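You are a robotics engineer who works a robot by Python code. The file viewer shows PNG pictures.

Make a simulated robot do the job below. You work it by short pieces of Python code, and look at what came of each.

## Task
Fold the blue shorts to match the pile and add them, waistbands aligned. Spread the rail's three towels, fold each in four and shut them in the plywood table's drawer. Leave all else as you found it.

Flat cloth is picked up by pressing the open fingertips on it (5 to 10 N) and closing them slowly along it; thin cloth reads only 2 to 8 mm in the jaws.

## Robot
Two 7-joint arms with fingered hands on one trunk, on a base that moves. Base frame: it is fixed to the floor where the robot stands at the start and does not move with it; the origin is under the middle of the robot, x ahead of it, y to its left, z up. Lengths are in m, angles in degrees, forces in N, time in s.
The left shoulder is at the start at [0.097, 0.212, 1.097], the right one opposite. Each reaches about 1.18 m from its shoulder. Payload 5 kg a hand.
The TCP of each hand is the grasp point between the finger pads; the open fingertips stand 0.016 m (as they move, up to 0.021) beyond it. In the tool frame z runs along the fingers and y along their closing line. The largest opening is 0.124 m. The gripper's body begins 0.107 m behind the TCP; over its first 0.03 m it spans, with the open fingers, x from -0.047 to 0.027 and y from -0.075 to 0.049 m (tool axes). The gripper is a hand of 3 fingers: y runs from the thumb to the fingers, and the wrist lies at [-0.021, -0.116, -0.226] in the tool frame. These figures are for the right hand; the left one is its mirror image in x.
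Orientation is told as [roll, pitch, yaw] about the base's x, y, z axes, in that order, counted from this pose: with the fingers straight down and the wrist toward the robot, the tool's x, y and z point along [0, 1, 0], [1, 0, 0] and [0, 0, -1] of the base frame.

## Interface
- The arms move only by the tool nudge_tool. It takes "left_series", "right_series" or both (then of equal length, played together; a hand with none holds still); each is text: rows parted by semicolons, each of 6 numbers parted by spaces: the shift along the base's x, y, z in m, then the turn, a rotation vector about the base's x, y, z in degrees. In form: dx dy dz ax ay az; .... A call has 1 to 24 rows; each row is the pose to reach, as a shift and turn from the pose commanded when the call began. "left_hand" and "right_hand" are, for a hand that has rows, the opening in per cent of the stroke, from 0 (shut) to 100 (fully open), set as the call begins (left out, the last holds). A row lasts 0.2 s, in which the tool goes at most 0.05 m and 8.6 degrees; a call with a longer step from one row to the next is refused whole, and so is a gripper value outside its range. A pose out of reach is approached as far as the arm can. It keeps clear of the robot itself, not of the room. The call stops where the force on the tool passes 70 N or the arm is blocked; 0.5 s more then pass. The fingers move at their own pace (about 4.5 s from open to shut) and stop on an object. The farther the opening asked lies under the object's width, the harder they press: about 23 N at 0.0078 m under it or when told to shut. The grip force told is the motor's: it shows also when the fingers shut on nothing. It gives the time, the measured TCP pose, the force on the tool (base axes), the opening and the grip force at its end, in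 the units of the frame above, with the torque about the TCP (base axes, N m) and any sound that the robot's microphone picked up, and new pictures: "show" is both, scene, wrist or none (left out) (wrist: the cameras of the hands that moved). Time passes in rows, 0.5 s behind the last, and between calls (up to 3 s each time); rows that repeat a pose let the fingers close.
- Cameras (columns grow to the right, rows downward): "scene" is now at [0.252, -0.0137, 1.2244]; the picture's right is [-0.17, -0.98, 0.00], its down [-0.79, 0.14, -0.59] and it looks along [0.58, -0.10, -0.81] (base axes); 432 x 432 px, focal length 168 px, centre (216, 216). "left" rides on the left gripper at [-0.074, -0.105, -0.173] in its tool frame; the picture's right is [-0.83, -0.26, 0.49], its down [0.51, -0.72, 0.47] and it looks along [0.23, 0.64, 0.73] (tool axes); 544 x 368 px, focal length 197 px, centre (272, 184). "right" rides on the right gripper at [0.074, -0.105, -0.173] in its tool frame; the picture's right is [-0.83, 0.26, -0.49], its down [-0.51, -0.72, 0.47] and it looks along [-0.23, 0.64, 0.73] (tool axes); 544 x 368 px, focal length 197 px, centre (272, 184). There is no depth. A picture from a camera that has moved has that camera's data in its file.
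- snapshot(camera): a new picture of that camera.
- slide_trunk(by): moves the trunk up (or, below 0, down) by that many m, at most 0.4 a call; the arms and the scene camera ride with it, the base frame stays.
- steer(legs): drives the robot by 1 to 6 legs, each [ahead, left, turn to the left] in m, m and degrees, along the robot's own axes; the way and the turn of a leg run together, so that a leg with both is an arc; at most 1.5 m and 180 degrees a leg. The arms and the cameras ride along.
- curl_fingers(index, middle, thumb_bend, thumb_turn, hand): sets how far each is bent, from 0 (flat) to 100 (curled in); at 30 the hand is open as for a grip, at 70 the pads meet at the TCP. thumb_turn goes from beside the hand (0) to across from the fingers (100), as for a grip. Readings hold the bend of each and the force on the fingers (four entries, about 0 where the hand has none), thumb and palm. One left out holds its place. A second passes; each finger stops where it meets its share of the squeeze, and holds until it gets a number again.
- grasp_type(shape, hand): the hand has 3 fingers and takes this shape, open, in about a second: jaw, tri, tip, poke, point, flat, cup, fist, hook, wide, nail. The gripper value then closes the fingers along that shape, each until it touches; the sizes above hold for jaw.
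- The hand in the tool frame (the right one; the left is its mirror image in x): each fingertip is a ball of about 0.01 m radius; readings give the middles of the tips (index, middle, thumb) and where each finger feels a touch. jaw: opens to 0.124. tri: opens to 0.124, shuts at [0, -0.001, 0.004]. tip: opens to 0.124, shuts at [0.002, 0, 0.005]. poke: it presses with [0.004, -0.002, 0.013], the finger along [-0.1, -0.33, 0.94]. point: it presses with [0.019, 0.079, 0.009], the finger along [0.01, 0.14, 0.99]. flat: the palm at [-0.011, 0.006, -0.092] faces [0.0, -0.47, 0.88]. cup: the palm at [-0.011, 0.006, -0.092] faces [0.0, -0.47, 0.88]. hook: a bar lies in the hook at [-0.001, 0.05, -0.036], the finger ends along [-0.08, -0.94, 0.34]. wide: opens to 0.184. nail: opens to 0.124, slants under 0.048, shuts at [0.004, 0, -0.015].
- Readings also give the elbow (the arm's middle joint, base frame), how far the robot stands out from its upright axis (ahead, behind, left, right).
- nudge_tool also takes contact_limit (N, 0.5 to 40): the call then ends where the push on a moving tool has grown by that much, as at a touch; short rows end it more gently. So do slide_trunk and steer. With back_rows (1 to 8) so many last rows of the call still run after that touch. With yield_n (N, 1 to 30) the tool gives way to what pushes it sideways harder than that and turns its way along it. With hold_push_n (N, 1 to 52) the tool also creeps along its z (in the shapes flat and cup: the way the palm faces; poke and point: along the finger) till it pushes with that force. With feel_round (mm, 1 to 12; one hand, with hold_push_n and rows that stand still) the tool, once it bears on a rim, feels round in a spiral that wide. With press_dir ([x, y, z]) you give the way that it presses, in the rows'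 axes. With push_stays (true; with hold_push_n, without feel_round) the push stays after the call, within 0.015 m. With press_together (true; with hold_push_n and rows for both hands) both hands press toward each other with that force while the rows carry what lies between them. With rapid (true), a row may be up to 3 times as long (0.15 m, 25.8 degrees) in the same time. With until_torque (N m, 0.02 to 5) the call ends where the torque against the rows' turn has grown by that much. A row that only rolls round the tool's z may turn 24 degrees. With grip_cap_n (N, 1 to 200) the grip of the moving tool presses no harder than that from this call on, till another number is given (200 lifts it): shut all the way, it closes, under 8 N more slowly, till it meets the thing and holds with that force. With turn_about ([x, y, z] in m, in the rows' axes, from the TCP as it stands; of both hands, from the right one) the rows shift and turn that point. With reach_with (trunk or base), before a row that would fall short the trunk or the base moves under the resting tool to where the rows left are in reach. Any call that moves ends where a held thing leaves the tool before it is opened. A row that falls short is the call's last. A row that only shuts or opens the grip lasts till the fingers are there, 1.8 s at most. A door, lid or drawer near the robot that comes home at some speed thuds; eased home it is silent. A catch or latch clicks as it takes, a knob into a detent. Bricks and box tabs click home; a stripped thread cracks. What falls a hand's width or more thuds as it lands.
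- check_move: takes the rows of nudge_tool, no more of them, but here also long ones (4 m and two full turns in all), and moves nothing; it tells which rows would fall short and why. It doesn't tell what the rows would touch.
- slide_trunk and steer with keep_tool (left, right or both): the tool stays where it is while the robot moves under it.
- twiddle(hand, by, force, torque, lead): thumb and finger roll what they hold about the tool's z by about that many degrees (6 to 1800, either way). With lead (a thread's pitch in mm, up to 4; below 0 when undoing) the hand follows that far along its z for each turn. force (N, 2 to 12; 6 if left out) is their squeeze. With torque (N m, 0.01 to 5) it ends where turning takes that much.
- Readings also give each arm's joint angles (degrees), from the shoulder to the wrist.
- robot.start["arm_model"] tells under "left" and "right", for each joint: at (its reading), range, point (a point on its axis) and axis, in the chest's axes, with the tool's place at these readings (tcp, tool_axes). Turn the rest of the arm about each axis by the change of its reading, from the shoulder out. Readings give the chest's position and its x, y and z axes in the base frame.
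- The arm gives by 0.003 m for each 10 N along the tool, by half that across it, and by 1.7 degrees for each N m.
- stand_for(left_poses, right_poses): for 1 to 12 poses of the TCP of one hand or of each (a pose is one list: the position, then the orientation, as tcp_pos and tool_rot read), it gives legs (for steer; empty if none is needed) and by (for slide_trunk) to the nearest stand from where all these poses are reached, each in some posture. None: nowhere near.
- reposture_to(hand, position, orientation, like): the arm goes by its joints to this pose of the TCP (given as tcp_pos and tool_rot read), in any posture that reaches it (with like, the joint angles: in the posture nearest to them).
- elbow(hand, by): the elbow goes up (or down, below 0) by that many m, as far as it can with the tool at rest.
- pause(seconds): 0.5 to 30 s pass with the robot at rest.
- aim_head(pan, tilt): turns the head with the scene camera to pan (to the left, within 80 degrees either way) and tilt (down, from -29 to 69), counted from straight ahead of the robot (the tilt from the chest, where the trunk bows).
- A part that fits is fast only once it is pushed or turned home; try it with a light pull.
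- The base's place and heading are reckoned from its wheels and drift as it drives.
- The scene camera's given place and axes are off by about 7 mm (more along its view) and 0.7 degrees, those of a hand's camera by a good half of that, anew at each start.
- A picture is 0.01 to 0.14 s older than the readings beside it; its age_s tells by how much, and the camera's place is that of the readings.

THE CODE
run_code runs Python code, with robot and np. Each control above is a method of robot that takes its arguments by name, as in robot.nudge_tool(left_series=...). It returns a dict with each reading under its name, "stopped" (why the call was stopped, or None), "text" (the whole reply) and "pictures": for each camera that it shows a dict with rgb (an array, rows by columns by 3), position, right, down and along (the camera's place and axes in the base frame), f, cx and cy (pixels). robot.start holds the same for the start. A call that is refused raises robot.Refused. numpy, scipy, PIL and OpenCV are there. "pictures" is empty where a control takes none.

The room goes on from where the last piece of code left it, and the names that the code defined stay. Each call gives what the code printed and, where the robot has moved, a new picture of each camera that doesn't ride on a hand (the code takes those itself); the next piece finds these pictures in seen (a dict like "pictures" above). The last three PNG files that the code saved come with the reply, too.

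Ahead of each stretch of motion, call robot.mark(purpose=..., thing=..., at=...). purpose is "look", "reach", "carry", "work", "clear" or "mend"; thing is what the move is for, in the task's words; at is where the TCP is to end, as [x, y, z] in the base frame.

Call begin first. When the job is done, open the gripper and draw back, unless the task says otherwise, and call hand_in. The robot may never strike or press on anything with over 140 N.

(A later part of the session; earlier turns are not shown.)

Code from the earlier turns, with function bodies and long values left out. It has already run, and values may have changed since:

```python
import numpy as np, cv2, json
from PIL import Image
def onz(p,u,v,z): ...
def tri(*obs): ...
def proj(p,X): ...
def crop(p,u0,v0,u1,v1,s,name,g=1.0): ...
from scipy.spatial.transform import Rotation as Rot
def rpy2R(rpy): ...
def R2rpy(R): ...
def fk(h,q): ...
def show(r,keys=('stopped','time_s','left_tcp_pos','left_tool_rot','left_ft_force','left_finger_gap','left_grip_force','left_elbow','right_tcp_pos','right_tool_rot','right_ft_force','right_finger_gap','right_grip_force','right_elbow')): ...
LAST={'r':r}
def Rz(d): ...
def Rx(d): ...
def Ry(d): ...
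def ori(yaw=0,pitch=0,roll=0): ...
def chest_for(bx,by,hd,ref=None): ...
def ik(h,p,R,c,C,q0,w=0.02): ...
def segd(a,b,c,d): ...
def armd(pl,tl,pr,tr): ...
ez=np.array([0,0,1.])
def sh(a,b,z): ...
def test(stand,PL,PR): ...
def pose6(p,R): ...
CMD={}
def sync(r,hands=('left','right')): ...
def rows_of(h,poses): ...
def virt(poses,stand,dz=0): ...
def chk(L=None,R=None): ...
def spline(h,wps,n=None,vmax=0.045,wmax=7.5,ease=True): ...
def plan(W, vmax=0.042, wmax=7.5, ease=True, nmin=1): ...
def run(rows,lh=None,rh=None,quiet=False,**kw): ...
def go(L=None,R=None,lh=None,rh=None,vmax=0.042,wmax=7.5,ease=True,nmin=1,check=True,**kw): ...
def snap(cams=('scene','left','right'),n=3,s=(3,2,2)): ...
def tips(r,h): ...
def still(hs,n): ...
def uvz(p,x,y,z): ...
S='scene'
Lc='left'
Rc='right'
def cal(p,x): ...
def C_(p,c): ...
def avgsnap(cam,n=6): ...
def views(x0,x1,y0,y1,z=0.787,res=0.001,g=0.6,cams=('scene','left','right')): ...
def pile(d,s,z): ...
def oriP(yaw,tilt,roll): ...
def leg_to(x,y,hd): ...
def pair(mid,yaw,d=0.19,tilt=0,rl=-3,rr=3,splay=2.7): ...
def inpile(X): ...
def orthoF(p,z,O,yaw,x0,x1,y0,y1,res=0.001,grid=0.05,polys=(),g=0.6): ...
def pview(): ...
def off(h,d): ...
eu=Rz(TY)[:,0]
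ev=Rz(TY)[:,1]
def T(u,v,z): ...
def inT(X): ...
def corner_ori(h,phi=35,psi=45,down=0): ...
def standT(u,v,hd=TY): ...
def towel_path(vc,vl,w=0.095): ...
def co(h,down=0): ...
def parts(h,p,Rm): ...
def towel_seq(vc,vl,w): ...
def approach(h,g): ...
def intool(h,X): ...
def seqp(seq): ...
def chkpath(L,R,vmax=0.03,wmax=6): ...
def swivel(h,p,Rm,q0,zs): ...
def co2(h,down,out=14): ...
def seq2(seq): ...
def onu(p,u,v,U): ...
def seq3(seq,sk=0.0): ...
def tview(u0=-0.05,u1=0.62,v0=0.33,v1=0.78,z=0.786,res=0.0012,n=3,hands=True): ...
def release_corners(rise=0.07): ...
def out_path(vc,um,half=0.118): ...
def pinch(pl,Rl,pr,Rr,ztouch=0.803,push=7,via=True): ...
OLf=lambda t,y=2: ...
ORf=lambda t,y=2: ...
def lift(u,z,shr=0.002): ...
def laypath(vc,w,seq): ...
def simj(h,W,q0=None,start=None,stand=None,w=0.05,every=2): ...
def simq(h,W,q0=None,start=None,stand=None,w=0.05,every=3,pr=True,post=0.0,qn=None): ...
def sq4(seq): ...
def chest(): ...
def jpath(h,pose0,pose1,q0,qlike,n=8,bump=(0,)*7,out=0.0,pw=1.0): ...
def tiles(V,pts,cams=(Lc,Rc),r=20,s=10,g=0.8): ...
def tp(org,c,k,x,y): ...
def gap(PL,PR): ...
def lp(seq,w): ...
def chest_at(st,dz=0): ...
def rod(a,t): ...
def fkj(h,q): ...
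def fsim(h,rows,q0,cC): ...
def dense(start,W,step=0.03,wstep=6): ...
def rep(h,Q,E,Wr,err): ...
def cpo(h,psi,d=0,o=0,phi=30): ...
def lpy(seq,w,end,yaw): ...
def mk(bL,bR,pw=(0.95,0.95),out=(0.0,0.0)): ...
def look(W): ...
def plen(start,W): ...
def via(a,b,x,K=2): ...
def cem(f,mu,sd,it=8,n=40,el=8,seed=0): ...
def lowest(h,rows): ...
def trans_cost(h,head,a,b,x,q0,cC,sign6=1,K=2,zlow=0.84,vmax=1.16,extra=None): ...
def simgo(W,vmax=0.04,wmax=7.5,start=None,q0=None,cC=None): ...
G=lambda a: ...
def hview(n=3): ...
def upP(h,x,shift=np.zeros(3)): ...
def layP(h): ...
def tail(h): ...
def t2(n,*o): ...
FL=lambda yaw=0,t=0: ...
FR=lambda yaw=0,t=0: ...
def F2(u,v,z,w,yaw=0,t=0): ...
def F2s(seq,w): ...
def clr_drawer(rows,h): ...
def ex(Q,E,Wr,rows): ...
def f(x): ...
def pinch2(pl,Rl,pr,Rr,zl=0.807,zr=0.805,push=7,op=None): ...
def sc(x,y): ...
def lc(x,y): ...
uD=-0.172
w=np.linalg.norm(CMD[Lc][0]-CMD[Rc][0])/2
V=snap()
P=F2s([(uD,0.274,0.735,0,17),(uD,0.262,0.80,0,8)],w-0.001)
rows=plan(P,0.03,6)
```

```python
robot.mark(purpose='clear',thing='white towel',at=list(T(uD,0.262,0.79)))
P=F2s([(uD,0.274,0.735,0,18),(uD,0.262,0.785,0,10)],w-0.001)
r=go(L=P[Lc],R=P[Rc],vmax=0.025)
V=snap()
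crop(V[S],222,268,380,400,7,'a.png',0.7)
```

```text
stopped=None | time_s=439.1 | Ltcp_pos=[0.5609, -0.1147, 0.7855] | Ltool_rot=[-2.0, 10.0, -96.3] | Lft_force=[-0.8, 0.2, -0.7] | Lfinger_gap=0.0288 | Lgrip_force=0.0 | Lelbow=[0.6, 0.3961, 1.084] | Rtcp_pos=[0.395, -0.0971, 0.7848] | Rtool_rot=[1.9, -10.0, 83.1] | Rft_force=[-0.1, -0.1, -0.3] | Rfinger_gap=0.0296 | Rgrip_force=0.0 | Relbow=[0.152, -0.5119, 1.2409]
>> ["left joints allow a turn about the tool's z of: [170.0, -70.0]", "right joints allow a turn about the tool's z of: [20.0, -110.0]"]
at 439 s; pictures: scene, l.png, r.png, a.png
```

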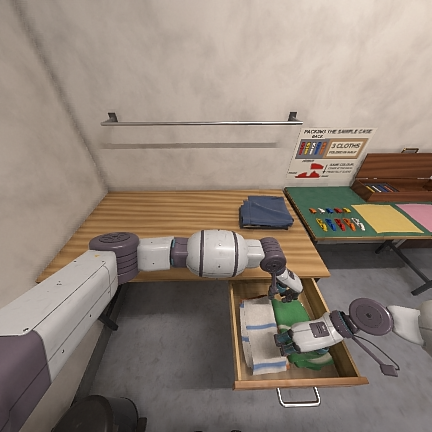

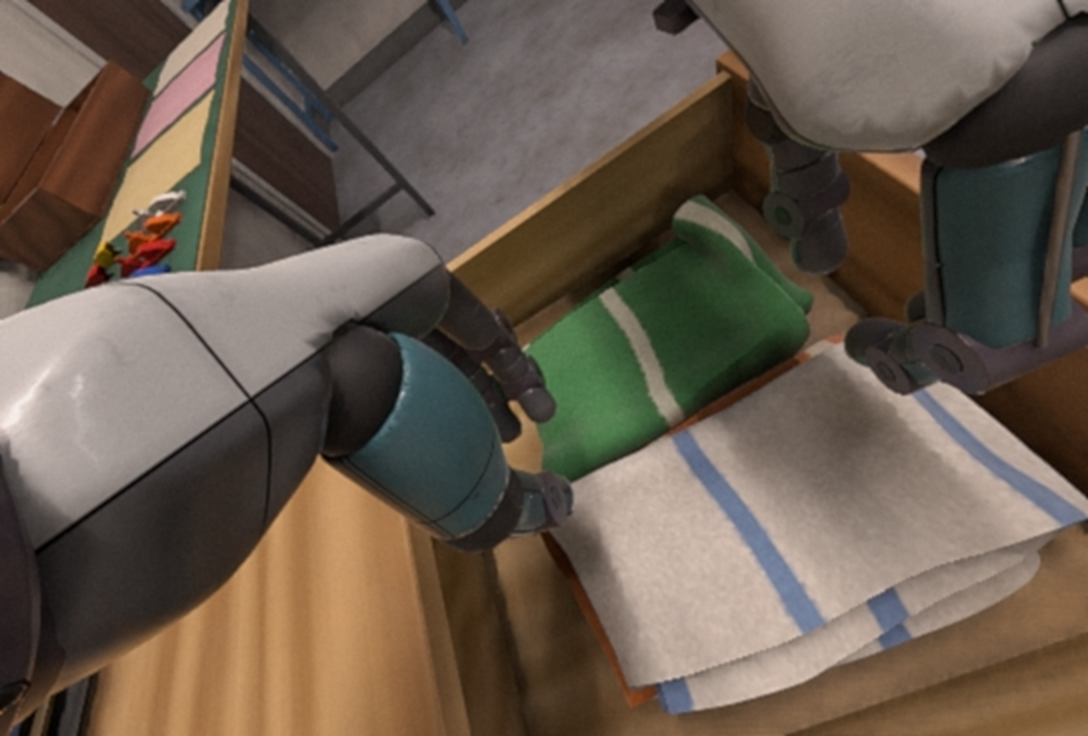

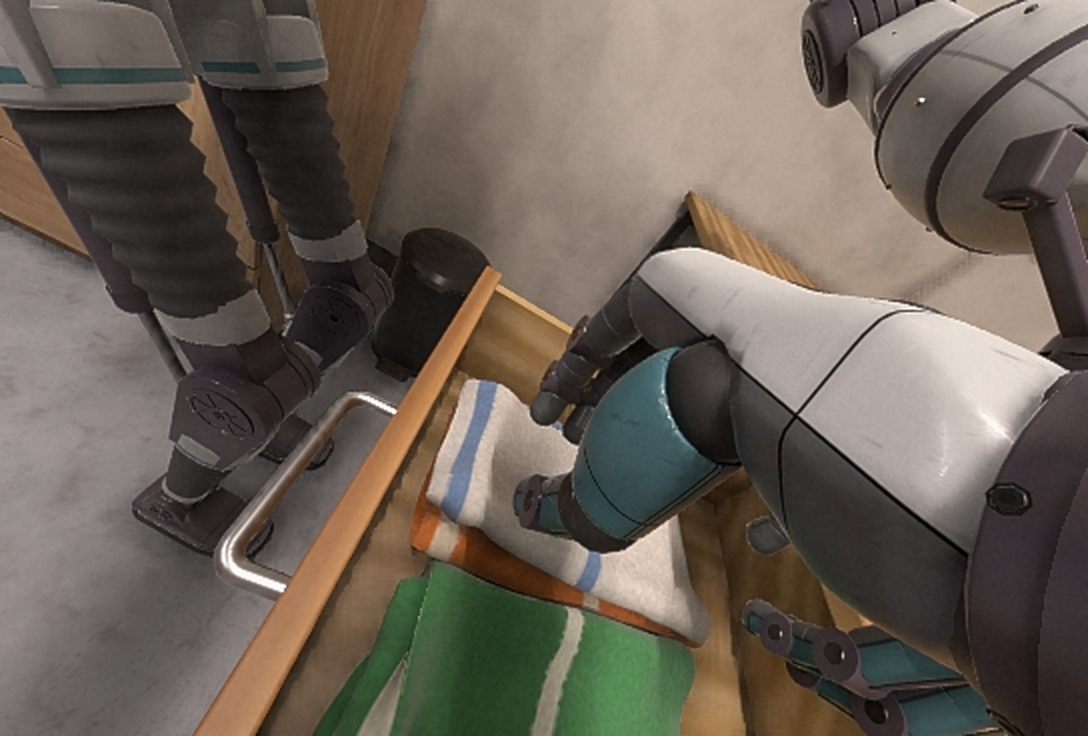

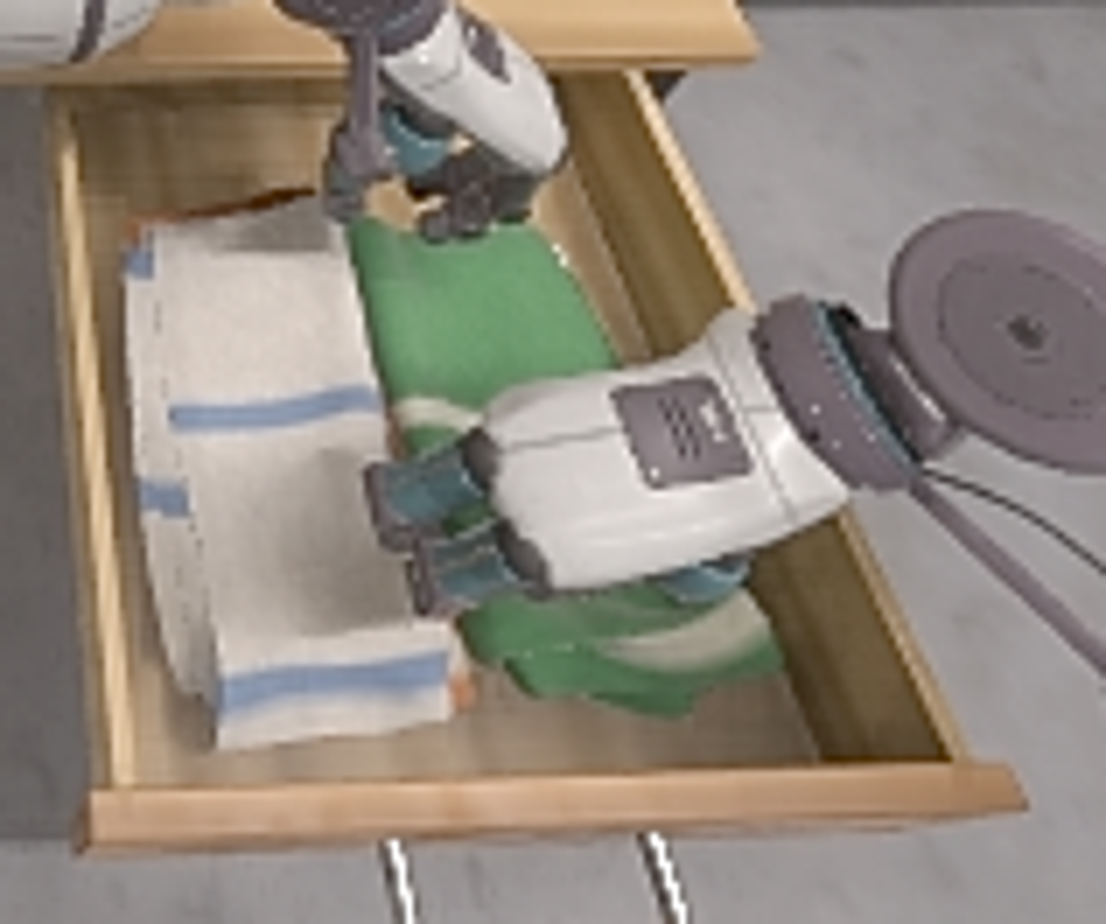

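```python
V=snap(n=6)
crop(V[Lc],250,70,430,250,6,'a.png',0.6)
crop(V[Rc],130,230,380,368,5,'b.png',0.6)
crop(V[S],275,330,350,385,14,'c.png',0.7)
```

```text
at 439 s; pictures: a.png, b.png, c.png
```

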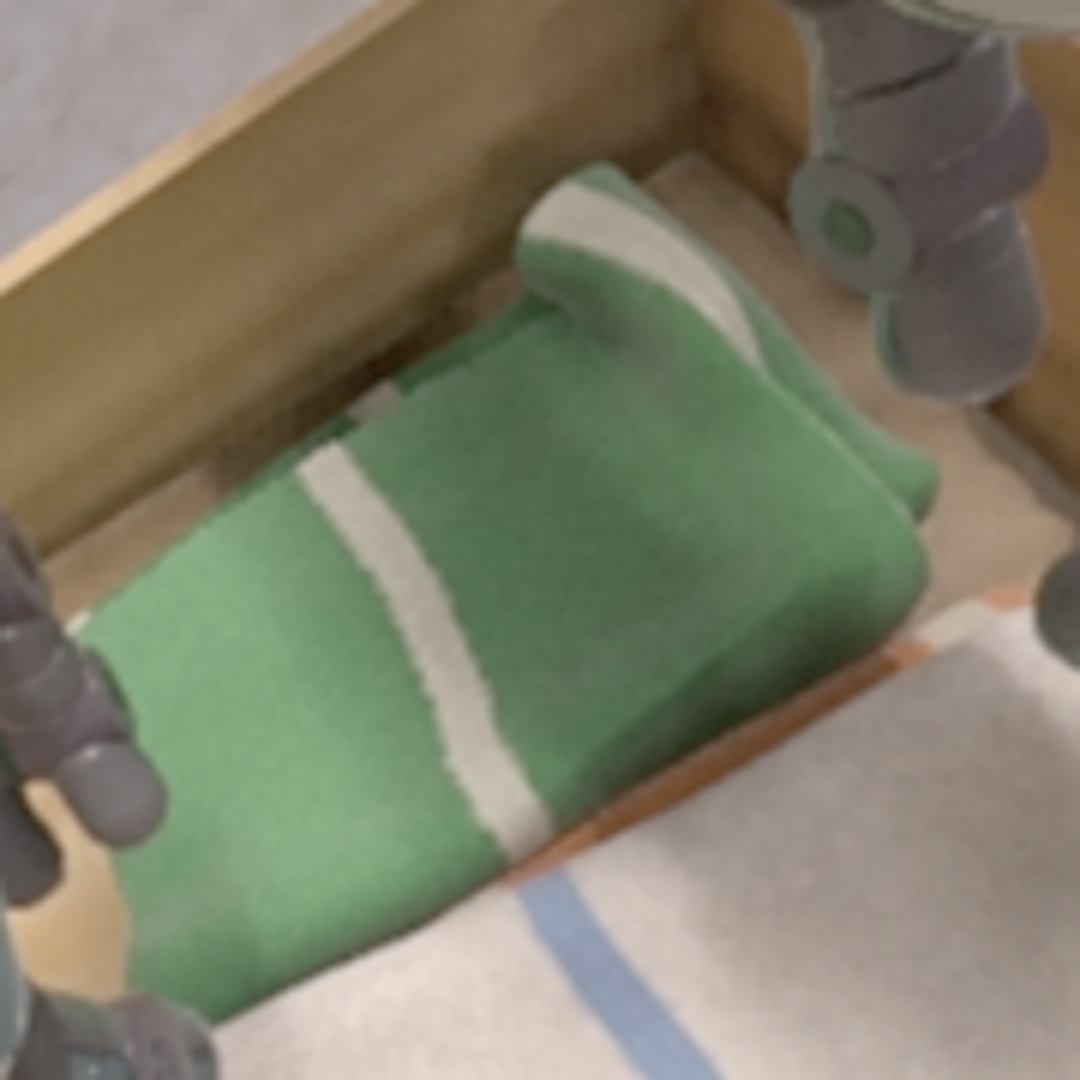

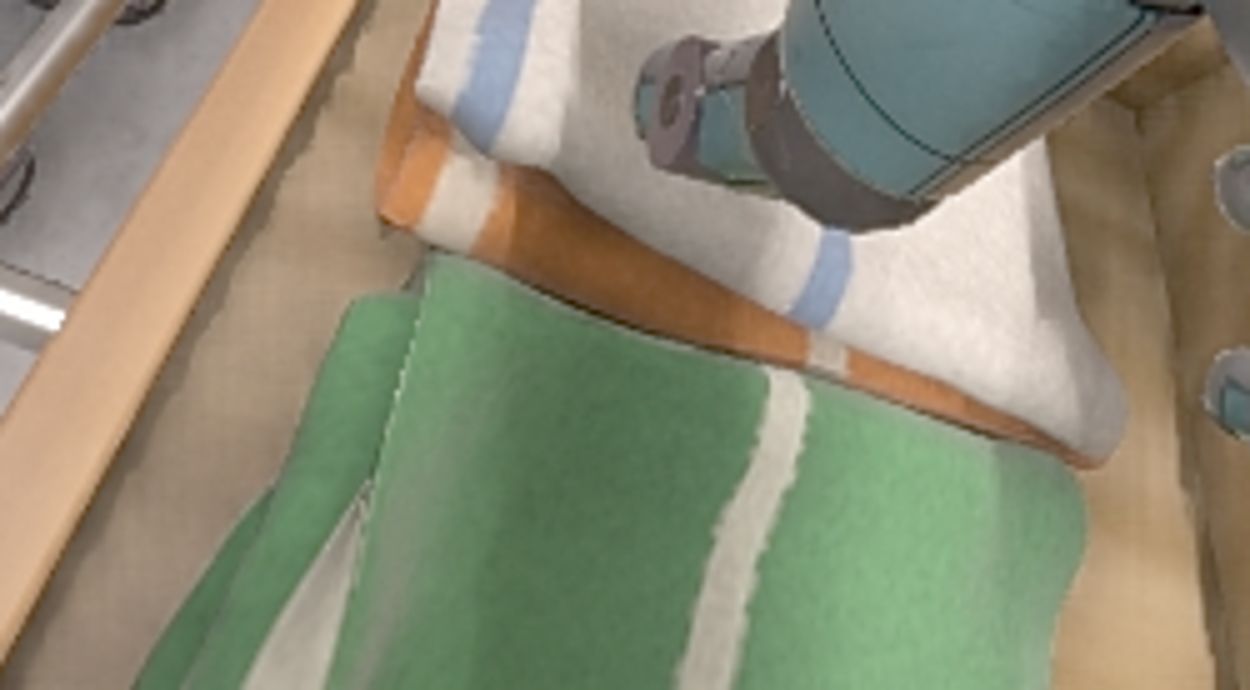

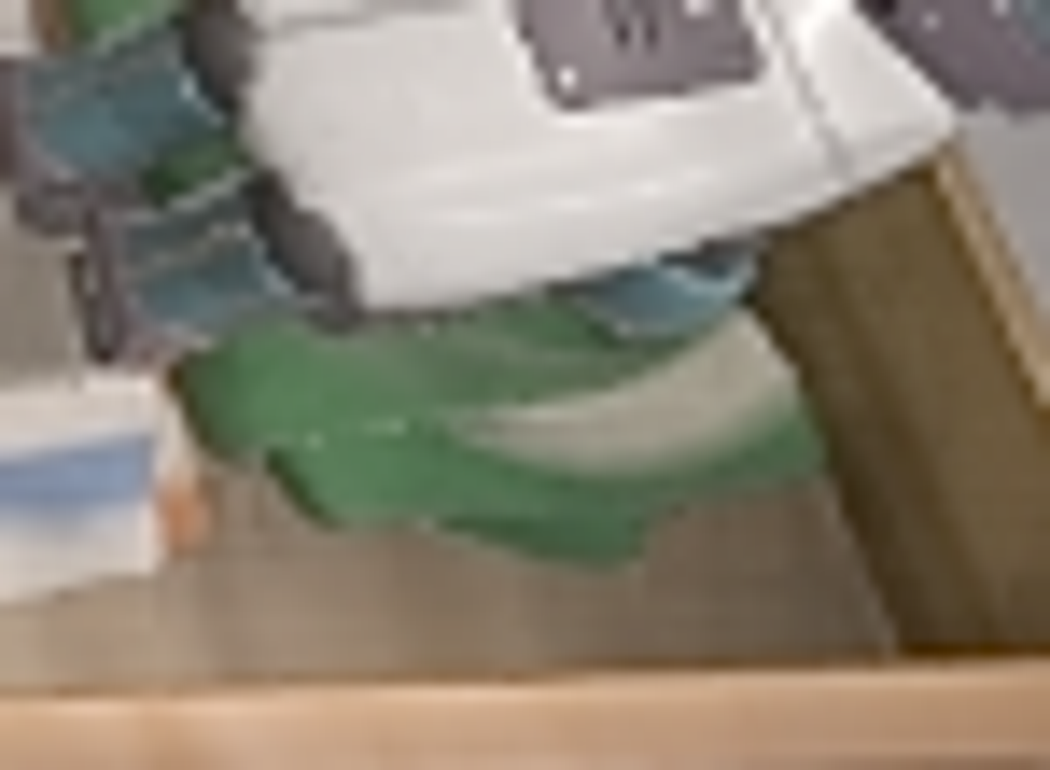

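```python
La=lambda x,y:(V[Lc],250+x/6,70+y/6)
Rb=lambda x,y:(V[Rc],130+x/5,230+y/5)
Sc=lambda x,y:(V[S],275+x/14,330+y/14)
Sa=lambda x,y:(V[S],222+x/7,268+y/7)
def tt(n,*o):
    X,e=tri(*o); print(n,inT(X).round(3),e)
tt('corner raised',La(605,165),Sc(825,465))
tt('stripe right end',La(545,205),Sc(770,340))
tt('stripe tip',La(768,370),Rb(372,480),Sc(450,430))
tt('hem left corner',La(935,470),Rb(352,300),Sc(335,525))
tt('pleat left',La(925,570),Rb(432,255))
tt('mid stripe left',La(530,840),Rb(787,372),Sa(400,410))
tt('far lower stripe',La(80,620),Sa(562,255))
for n,o,z in (('top mid stripe right',La(318,455),0.66),('lower stripe right',La(375,402),0.647),('lower last seen',La(530,295),0.647),('2nd corner',Sc(635,562),0.648),('far right',Sa(530,228),0.655),('far left',Sa(360,222),0.655)):
    print(n,inT(onz(*o,z)).round(3))
print('white')
for n,o,z in (('top hem stripe L',Sa(220,695),0.68),('top hem L',Sa(218,748),0.675),('top mid stripe',Sa(170,420),0.675),('lower stripe',Sa(160,497),0.665),('lower far stripe',Sa(140,260),0.665),('far',Sa(140,228),0.67),('lower near corner',Sa(190,705),0.665)):
    print(n,inT(onz(*o,z)).round(3))
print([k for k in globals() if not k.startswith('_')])
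```

```text
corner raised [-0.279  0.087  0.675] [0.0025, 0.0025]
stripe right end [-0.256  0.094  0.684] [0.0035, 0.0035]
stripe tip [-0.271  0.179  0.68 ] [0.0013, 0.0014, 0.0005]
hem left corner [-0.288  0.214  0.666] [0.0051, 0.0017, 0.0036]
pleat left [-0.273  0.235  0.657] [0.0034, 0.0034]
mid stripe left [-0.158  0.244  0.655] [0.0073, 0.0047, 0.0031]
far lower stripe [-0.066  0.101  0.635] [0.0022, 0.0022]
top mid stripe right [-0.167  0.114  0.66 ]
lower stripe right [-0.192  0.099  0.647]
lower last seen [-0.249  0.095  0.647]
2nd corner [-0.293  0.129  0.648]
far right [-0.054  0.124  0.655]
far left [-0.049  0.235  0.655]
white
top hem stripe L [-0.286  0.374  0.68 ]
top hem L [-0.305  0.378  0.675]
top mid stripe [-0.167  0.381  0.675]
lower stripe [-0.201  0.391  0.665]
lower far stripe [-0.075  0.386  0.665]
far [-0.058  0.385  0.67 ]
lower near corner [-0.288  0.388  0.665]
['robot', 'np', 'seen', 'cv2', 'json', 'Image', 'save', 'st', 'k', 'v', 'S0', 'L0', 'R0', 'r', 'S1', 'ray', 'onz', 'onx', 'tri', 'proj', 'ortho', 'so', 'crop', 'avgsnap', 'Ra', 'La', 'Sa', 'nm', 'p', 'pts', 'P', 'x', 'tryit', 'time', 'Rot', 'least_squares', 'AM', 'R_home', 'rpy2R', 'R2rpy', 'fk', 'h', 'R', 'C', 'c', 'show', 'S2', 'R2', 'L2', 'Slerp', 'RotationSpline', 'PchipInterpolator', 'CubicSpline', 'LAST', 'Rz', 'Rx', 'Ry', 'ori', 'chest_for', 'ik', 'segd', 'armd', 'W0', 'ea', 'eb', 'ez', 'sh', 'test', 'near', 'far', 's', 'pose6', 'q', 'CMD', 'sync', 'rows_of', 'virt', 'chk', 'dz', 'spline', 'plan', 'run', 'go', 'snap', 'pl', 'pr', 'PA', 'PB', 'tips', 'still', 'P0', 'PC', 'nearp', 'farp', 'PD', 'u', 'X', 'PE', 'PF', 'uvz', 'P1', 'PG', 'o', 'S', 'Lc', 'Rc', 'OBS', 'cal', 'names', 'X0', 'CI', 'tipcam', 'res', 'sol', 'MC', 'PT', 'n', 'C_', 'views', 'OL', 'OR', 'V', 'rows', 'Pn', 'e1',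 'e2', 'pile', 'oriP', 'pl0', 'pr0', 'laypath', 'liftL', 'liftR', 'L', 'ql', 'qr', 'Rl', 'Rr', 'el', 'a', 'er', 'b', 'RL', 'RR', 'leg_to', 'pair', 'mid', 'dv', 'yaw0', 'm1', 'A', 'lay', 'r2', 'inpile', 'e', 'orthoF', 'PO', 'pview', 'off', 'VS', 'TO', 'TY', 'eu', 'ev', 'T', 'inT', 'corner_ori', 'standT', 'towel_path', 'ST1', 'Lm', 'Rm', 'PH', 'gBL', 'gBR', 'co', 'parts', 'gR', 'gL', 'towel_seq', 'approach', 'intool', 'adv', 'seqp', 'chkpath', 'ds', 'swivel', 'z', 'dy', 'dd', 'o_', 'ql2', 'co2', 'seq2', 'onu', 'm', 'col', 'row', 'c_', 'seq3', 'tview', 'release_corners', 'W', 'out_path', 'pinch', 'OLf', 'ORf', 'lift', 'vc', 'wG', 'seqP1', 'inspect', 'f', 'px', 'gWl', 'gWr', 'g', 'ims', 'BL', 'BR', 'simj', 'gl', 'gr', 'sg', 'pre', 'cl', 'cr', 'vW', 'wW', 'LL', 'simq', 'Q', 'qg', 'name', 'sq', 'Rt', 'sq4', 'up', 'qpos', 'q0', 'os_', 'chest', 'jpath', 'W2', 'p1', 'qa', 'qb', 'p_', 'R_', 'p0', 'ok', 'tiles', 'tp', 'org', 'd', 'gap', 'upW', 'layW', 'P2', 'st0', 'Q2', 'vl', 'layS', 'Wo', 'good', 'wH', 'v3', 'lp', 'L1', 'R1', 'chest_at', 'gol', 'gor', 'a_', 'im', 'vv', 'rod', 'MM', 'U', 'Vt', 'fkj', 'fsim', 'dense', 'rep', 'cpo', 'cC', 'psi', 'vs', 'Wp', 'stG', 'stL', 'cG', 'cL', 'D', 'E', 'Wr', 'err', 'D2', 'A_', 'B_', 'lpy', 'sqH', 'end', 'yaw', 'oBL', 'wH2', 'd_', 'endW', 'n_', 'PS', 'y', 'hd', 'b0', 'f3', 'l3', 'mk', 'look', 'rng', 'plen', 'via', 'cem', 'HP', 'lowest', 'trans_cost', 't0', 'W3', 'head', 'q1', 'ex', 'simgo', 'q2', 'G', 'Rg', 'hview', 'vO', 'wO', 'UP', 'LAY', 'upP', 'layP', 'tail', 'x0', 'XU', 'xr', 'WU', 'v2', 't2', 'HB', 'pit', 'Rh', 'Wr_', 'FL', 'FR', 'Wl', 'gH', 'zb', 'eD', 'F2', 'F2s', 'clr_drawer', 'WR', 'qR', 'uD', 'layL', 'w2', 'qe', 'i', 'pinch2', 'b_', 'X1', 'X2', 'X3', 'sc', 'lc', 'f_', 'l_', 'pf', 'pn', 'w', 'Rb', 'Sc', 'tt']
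at 439 s; pictures: none, as the robot has not moved
```

```python
from PIL import ImageDraw
def annot(p,u0,v0,u1,v1,s,name,pts,g=0.6):
    crop(p,u0,v0,u1,v1,s,name,g); im=Image.open(name); d=ImageDraw.Draw(im)
    for n,X in pts:
        q=np.ravel(proj(p,X)); x=(q[0]-u0)*s; y=(q[1]-v0)*s
        d.ellipse((x-4,y-4,x+4,y+4),fill=(255,0,0)); d.text((x+6,y-5),n,fill=(255,255,0))
    im.save(name)
pts=[('%.2f,%.2f'%(u,v),T(u,v,0.646)) for u in (-0.24,-0.26,-0.28,-0.30,-0.322) for v in (0.07,0.095,0.13,0.17,0.23)]
annot(V[S],275,330,350,385,14,'c.png',pts)
annot(V[Lc],250,70,430,250,6,'a.png',pts)
annot(V[Rc],130,230,380,368,5,'b.png',pts)
```

```text
at 439 s; pictures: c.png, a.png, b.png
```

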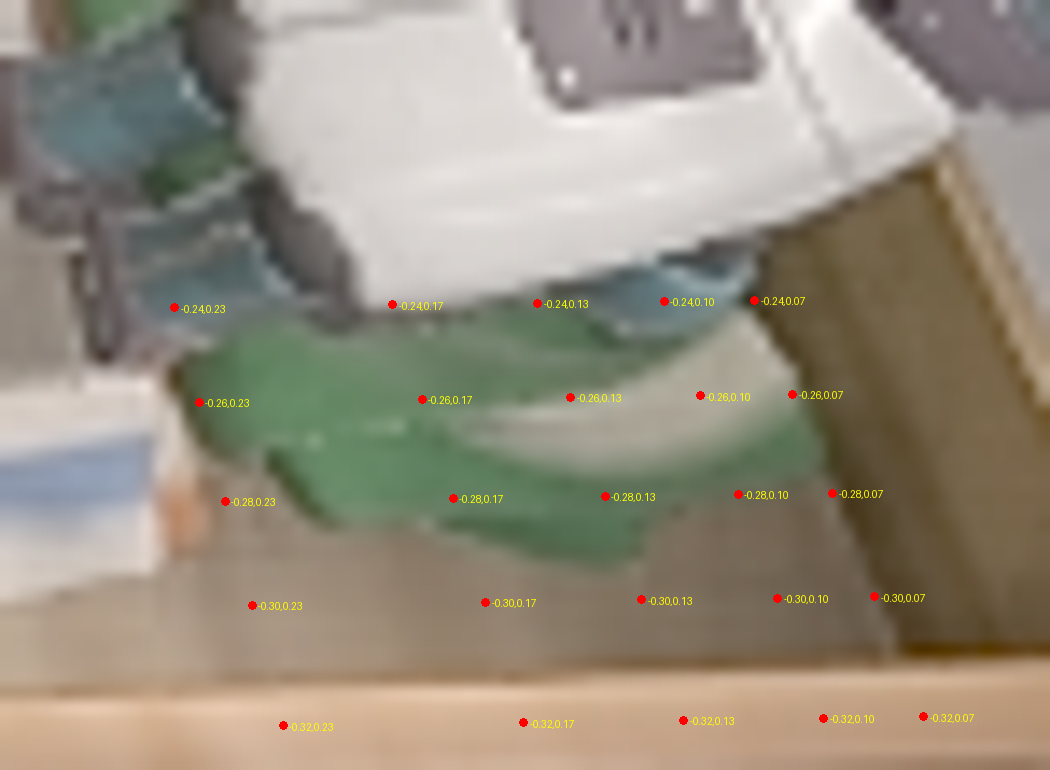

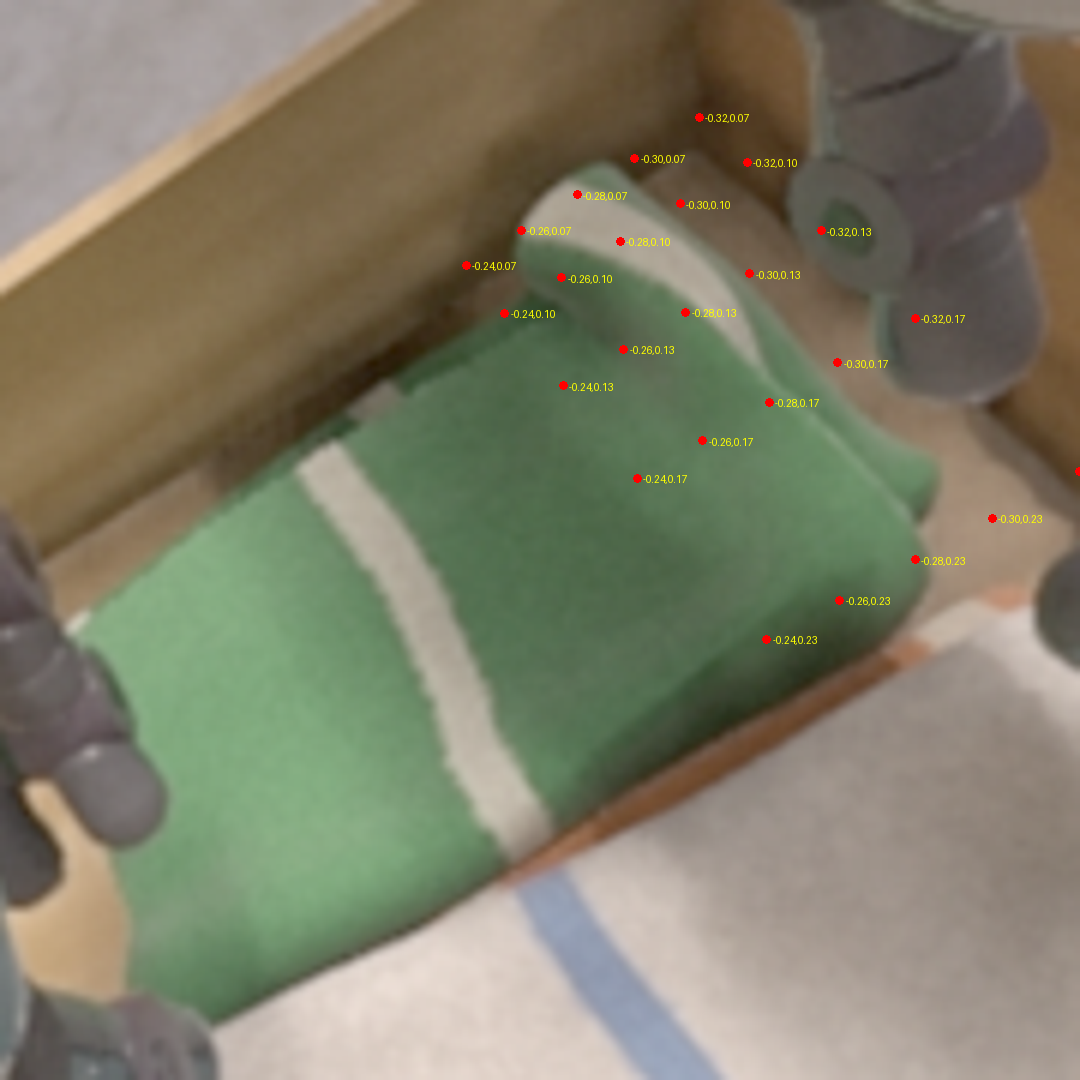

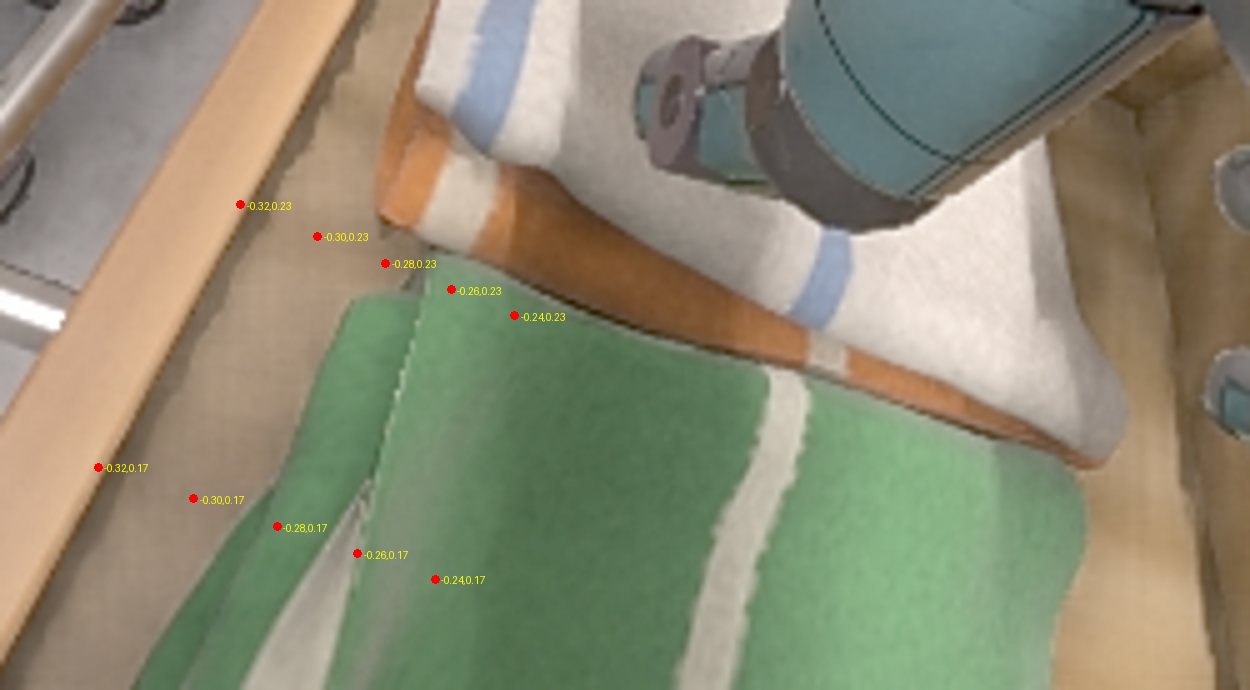

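```python
Rv=lambda a:Rot.from_rotvec(np.radians(a)*ev).as_matrix()
Rp=Rv(8)@FR(0,10)
print('tool z in table',[round(Rp[:,2]@e,3) for e in (eu,ev,ez)])
pk=np.array([0.004,-0.002,0.013])
def PK(u,v,z,Rm=None):
    Rm=Rp if Rm is None else Rm
    return (T(u,v,z)-Rm@pk,Rm)
WL=[(T(-0.125,0.21,0.755),FL(0,-5)),(T(-0.14,0.178,0.71),FL(0,-1)),(T(-0.14,0.178,0.675),FL(0,-1)),(T(-0.105,0.178,0.675),FL(0,-1))]
WR=[PK(-0.272,0.225,0.745),PK(-0.282,0.195,0.70),PK(-0.282,0.195,0.655),PK(-0.282,0.195,0.654)]
print(chkpath(WL,WR)); simgo({Lc:WL,Rc:WR})
p,Rm=WR[2]
for x in ((0.03,0.05,-0.05),(0.03,-0.06,-0.08),(0.03,0,-0.1),(0.074,-0.105,-0.173),(0,-0.069,-0.08)): print(x,inT(p+Rm@np.array(x)).round(3))
```

```text
tool z in table [np.float64(-0.171), np.float64(0.174), np.float64(-0.97)]
every row is in reach
l elb v[0.71,0.76] zmin 1.01 | wrist v<=0.33 z>=0.90 | lim 27 step 4 err 0.0003 end [ 73.   4. -97.  82.  61. -42.  -9.] elb [-0.15  0.71  1.01] low 0.669
r elb v[-0.18,-0.16] zmin 1.19 | wrist v<=0.10 z>=0.86 | lim 19 step 6 err 0.0002 end [  64.   76. -100.  109.  130.  -35. -100.] elb [-0.43 -0.16  1.19] low 0.654
(0.03, 0.05, -0.05) [-0.295  0.235  0.73 ]
(0.03, -0.06, -0.08) [-0.293  0.122  0.74 ]
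(0.03, 0, -0.1) [-0.288  0.177  0.769]
(0.074, -0.105, -0.173) [-0.322  0.061  0.83 ]
(0, -0.069, -0.08) [-0.264  0.113  0.733]
at 439 s; pictures: scene
```

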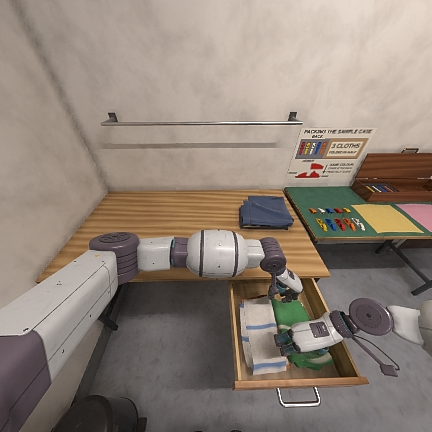

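```python
Rp=Rv(5)@FR(0,10)
robot.mark(purpose='reach',thing='green towel',at=list(PK(-0.283,0.19,0.70)[0]))
r=robot.grasp_type(shape='poke',hand='right'); LAST['r']=r
print(r['right_fingertips'],r['right_bend'])
r=go(L=[(T(-0.12,0.215,0.765),FL(0,-5)),(T(-0.14,0.178,0.715),FL(0,-1))],R=[PK(-0.273,0.22,0.748),PK(-0.283,0.19,0.70)],vmax=0.03)
V=snap(n=5)
crop(V[Rc],130,130,380,368,4.5,'a.png',0.6)
```

```text
[[0.0034, 0.0034, 0.0053], [-0.0131, -0.0041, -0.0542], [0.0187, -0.0009, -0.0434]] [70.0, 91.0, 100.0, 87.0]
stopped=None | time_s=442.3 | Ltcp_pos=[0.5005, -0.1927, 0.7149] | Ltool_rot=[-2.0, 1.3, -96.2] | Lft_force=[-0.5, 0.1, -0.4] | Lfinger_gap=0.0288 | Lgrip_force=0.0 | Lelbow=[0.558, 0.35, 1.019] | Rtcp_pos=[0.365, -0.1661, 0.7129] | Rtool_rot=[7.2, -10.2, 82.2] | Rft_force=[0.3, 0.2, 0.3] | Rfinger_gap=0.0 | Rgrip_force=0.0 | Relbow=[0.151, -0.5109, 1.2311]
>> ["left joints allow a turn about the tool's z of: [120.0, -80.0]", "right joints allow a turn about the tool's z of: [30.0, -90.0]"]
at 442 s; pictures: scene, l.png, r.png, a.png
```

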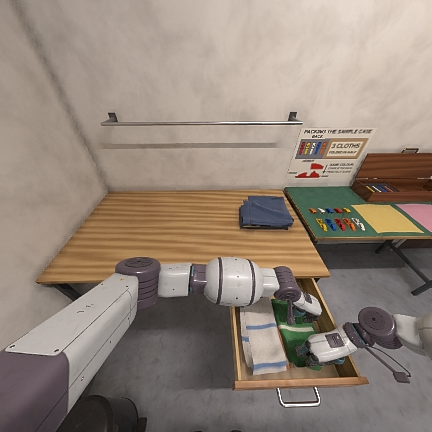

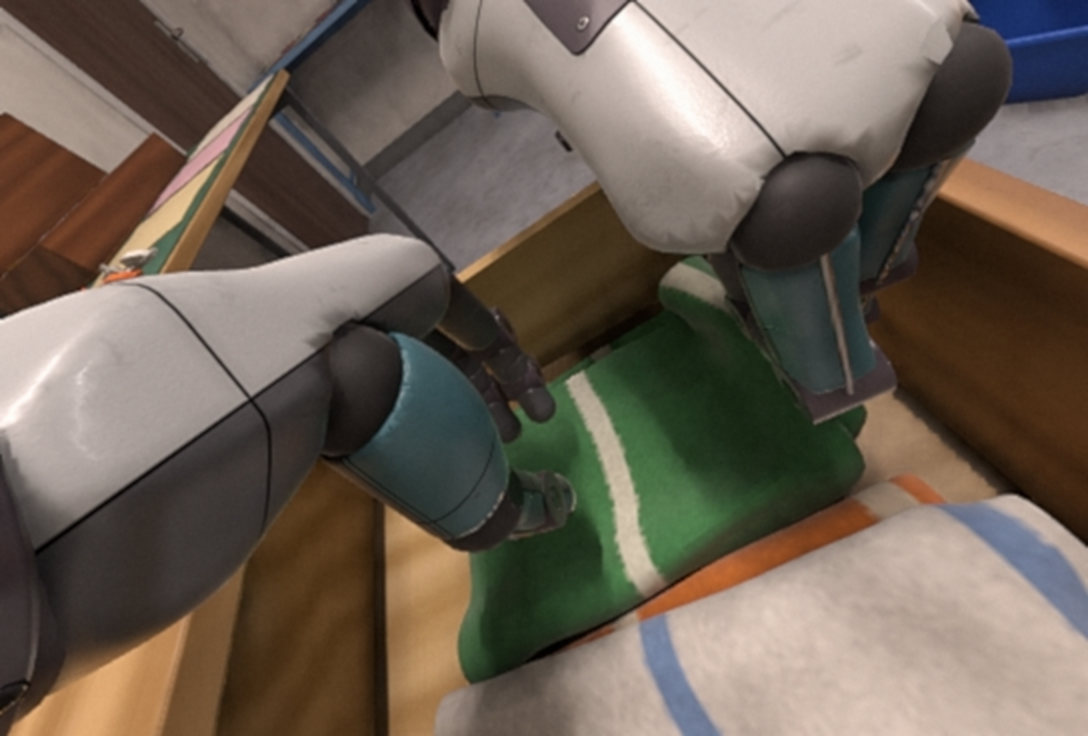

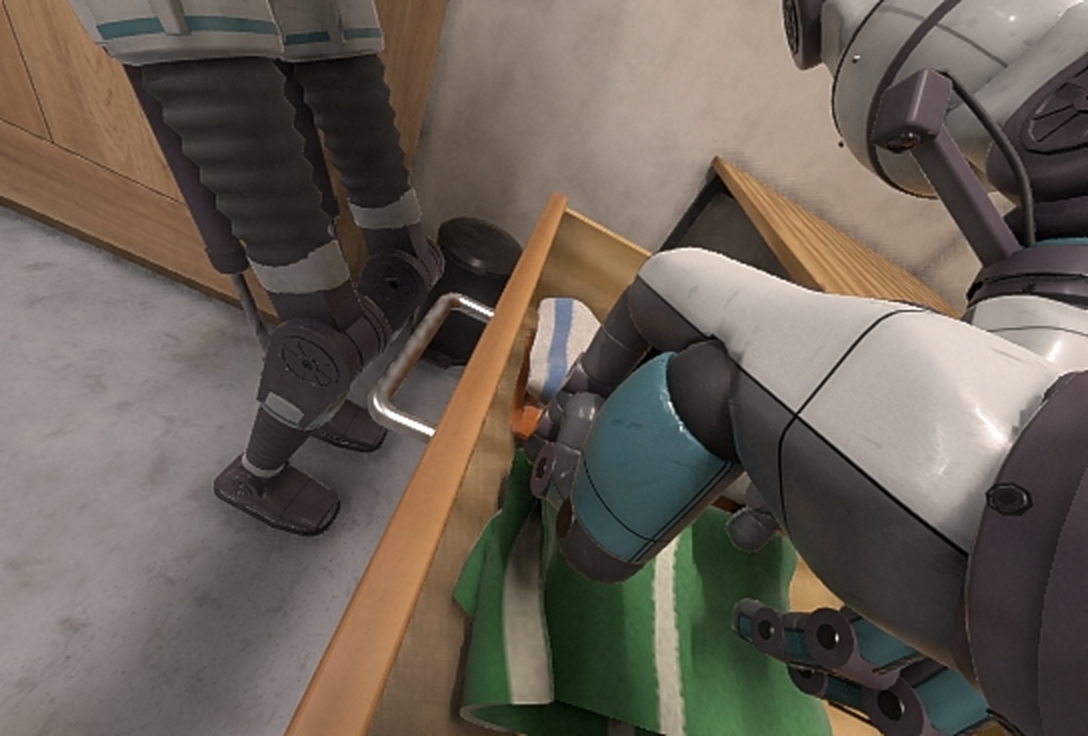

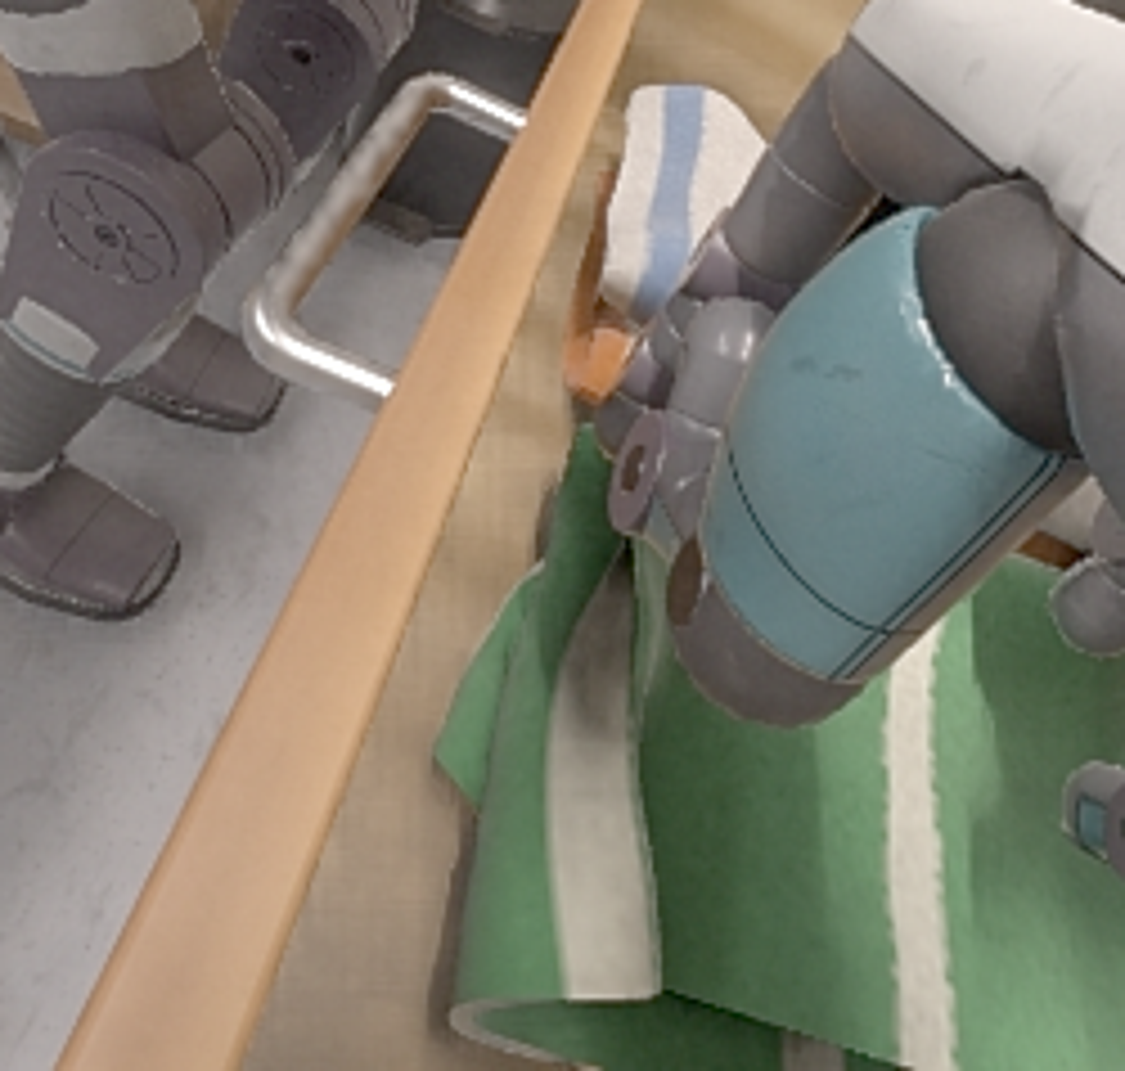

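```python
V=snap(n=8)
crop(V[Rc],205,290,345,368,9,'a.png',0.55)
crop(V[Rc],215,195,305,315,9,'b.png',0.55)
crop(V[Lc],270,110,470,270,6,'c.png',0.55)
```

```text
at 442 s; pictures: a.png, b.png, c.png
```

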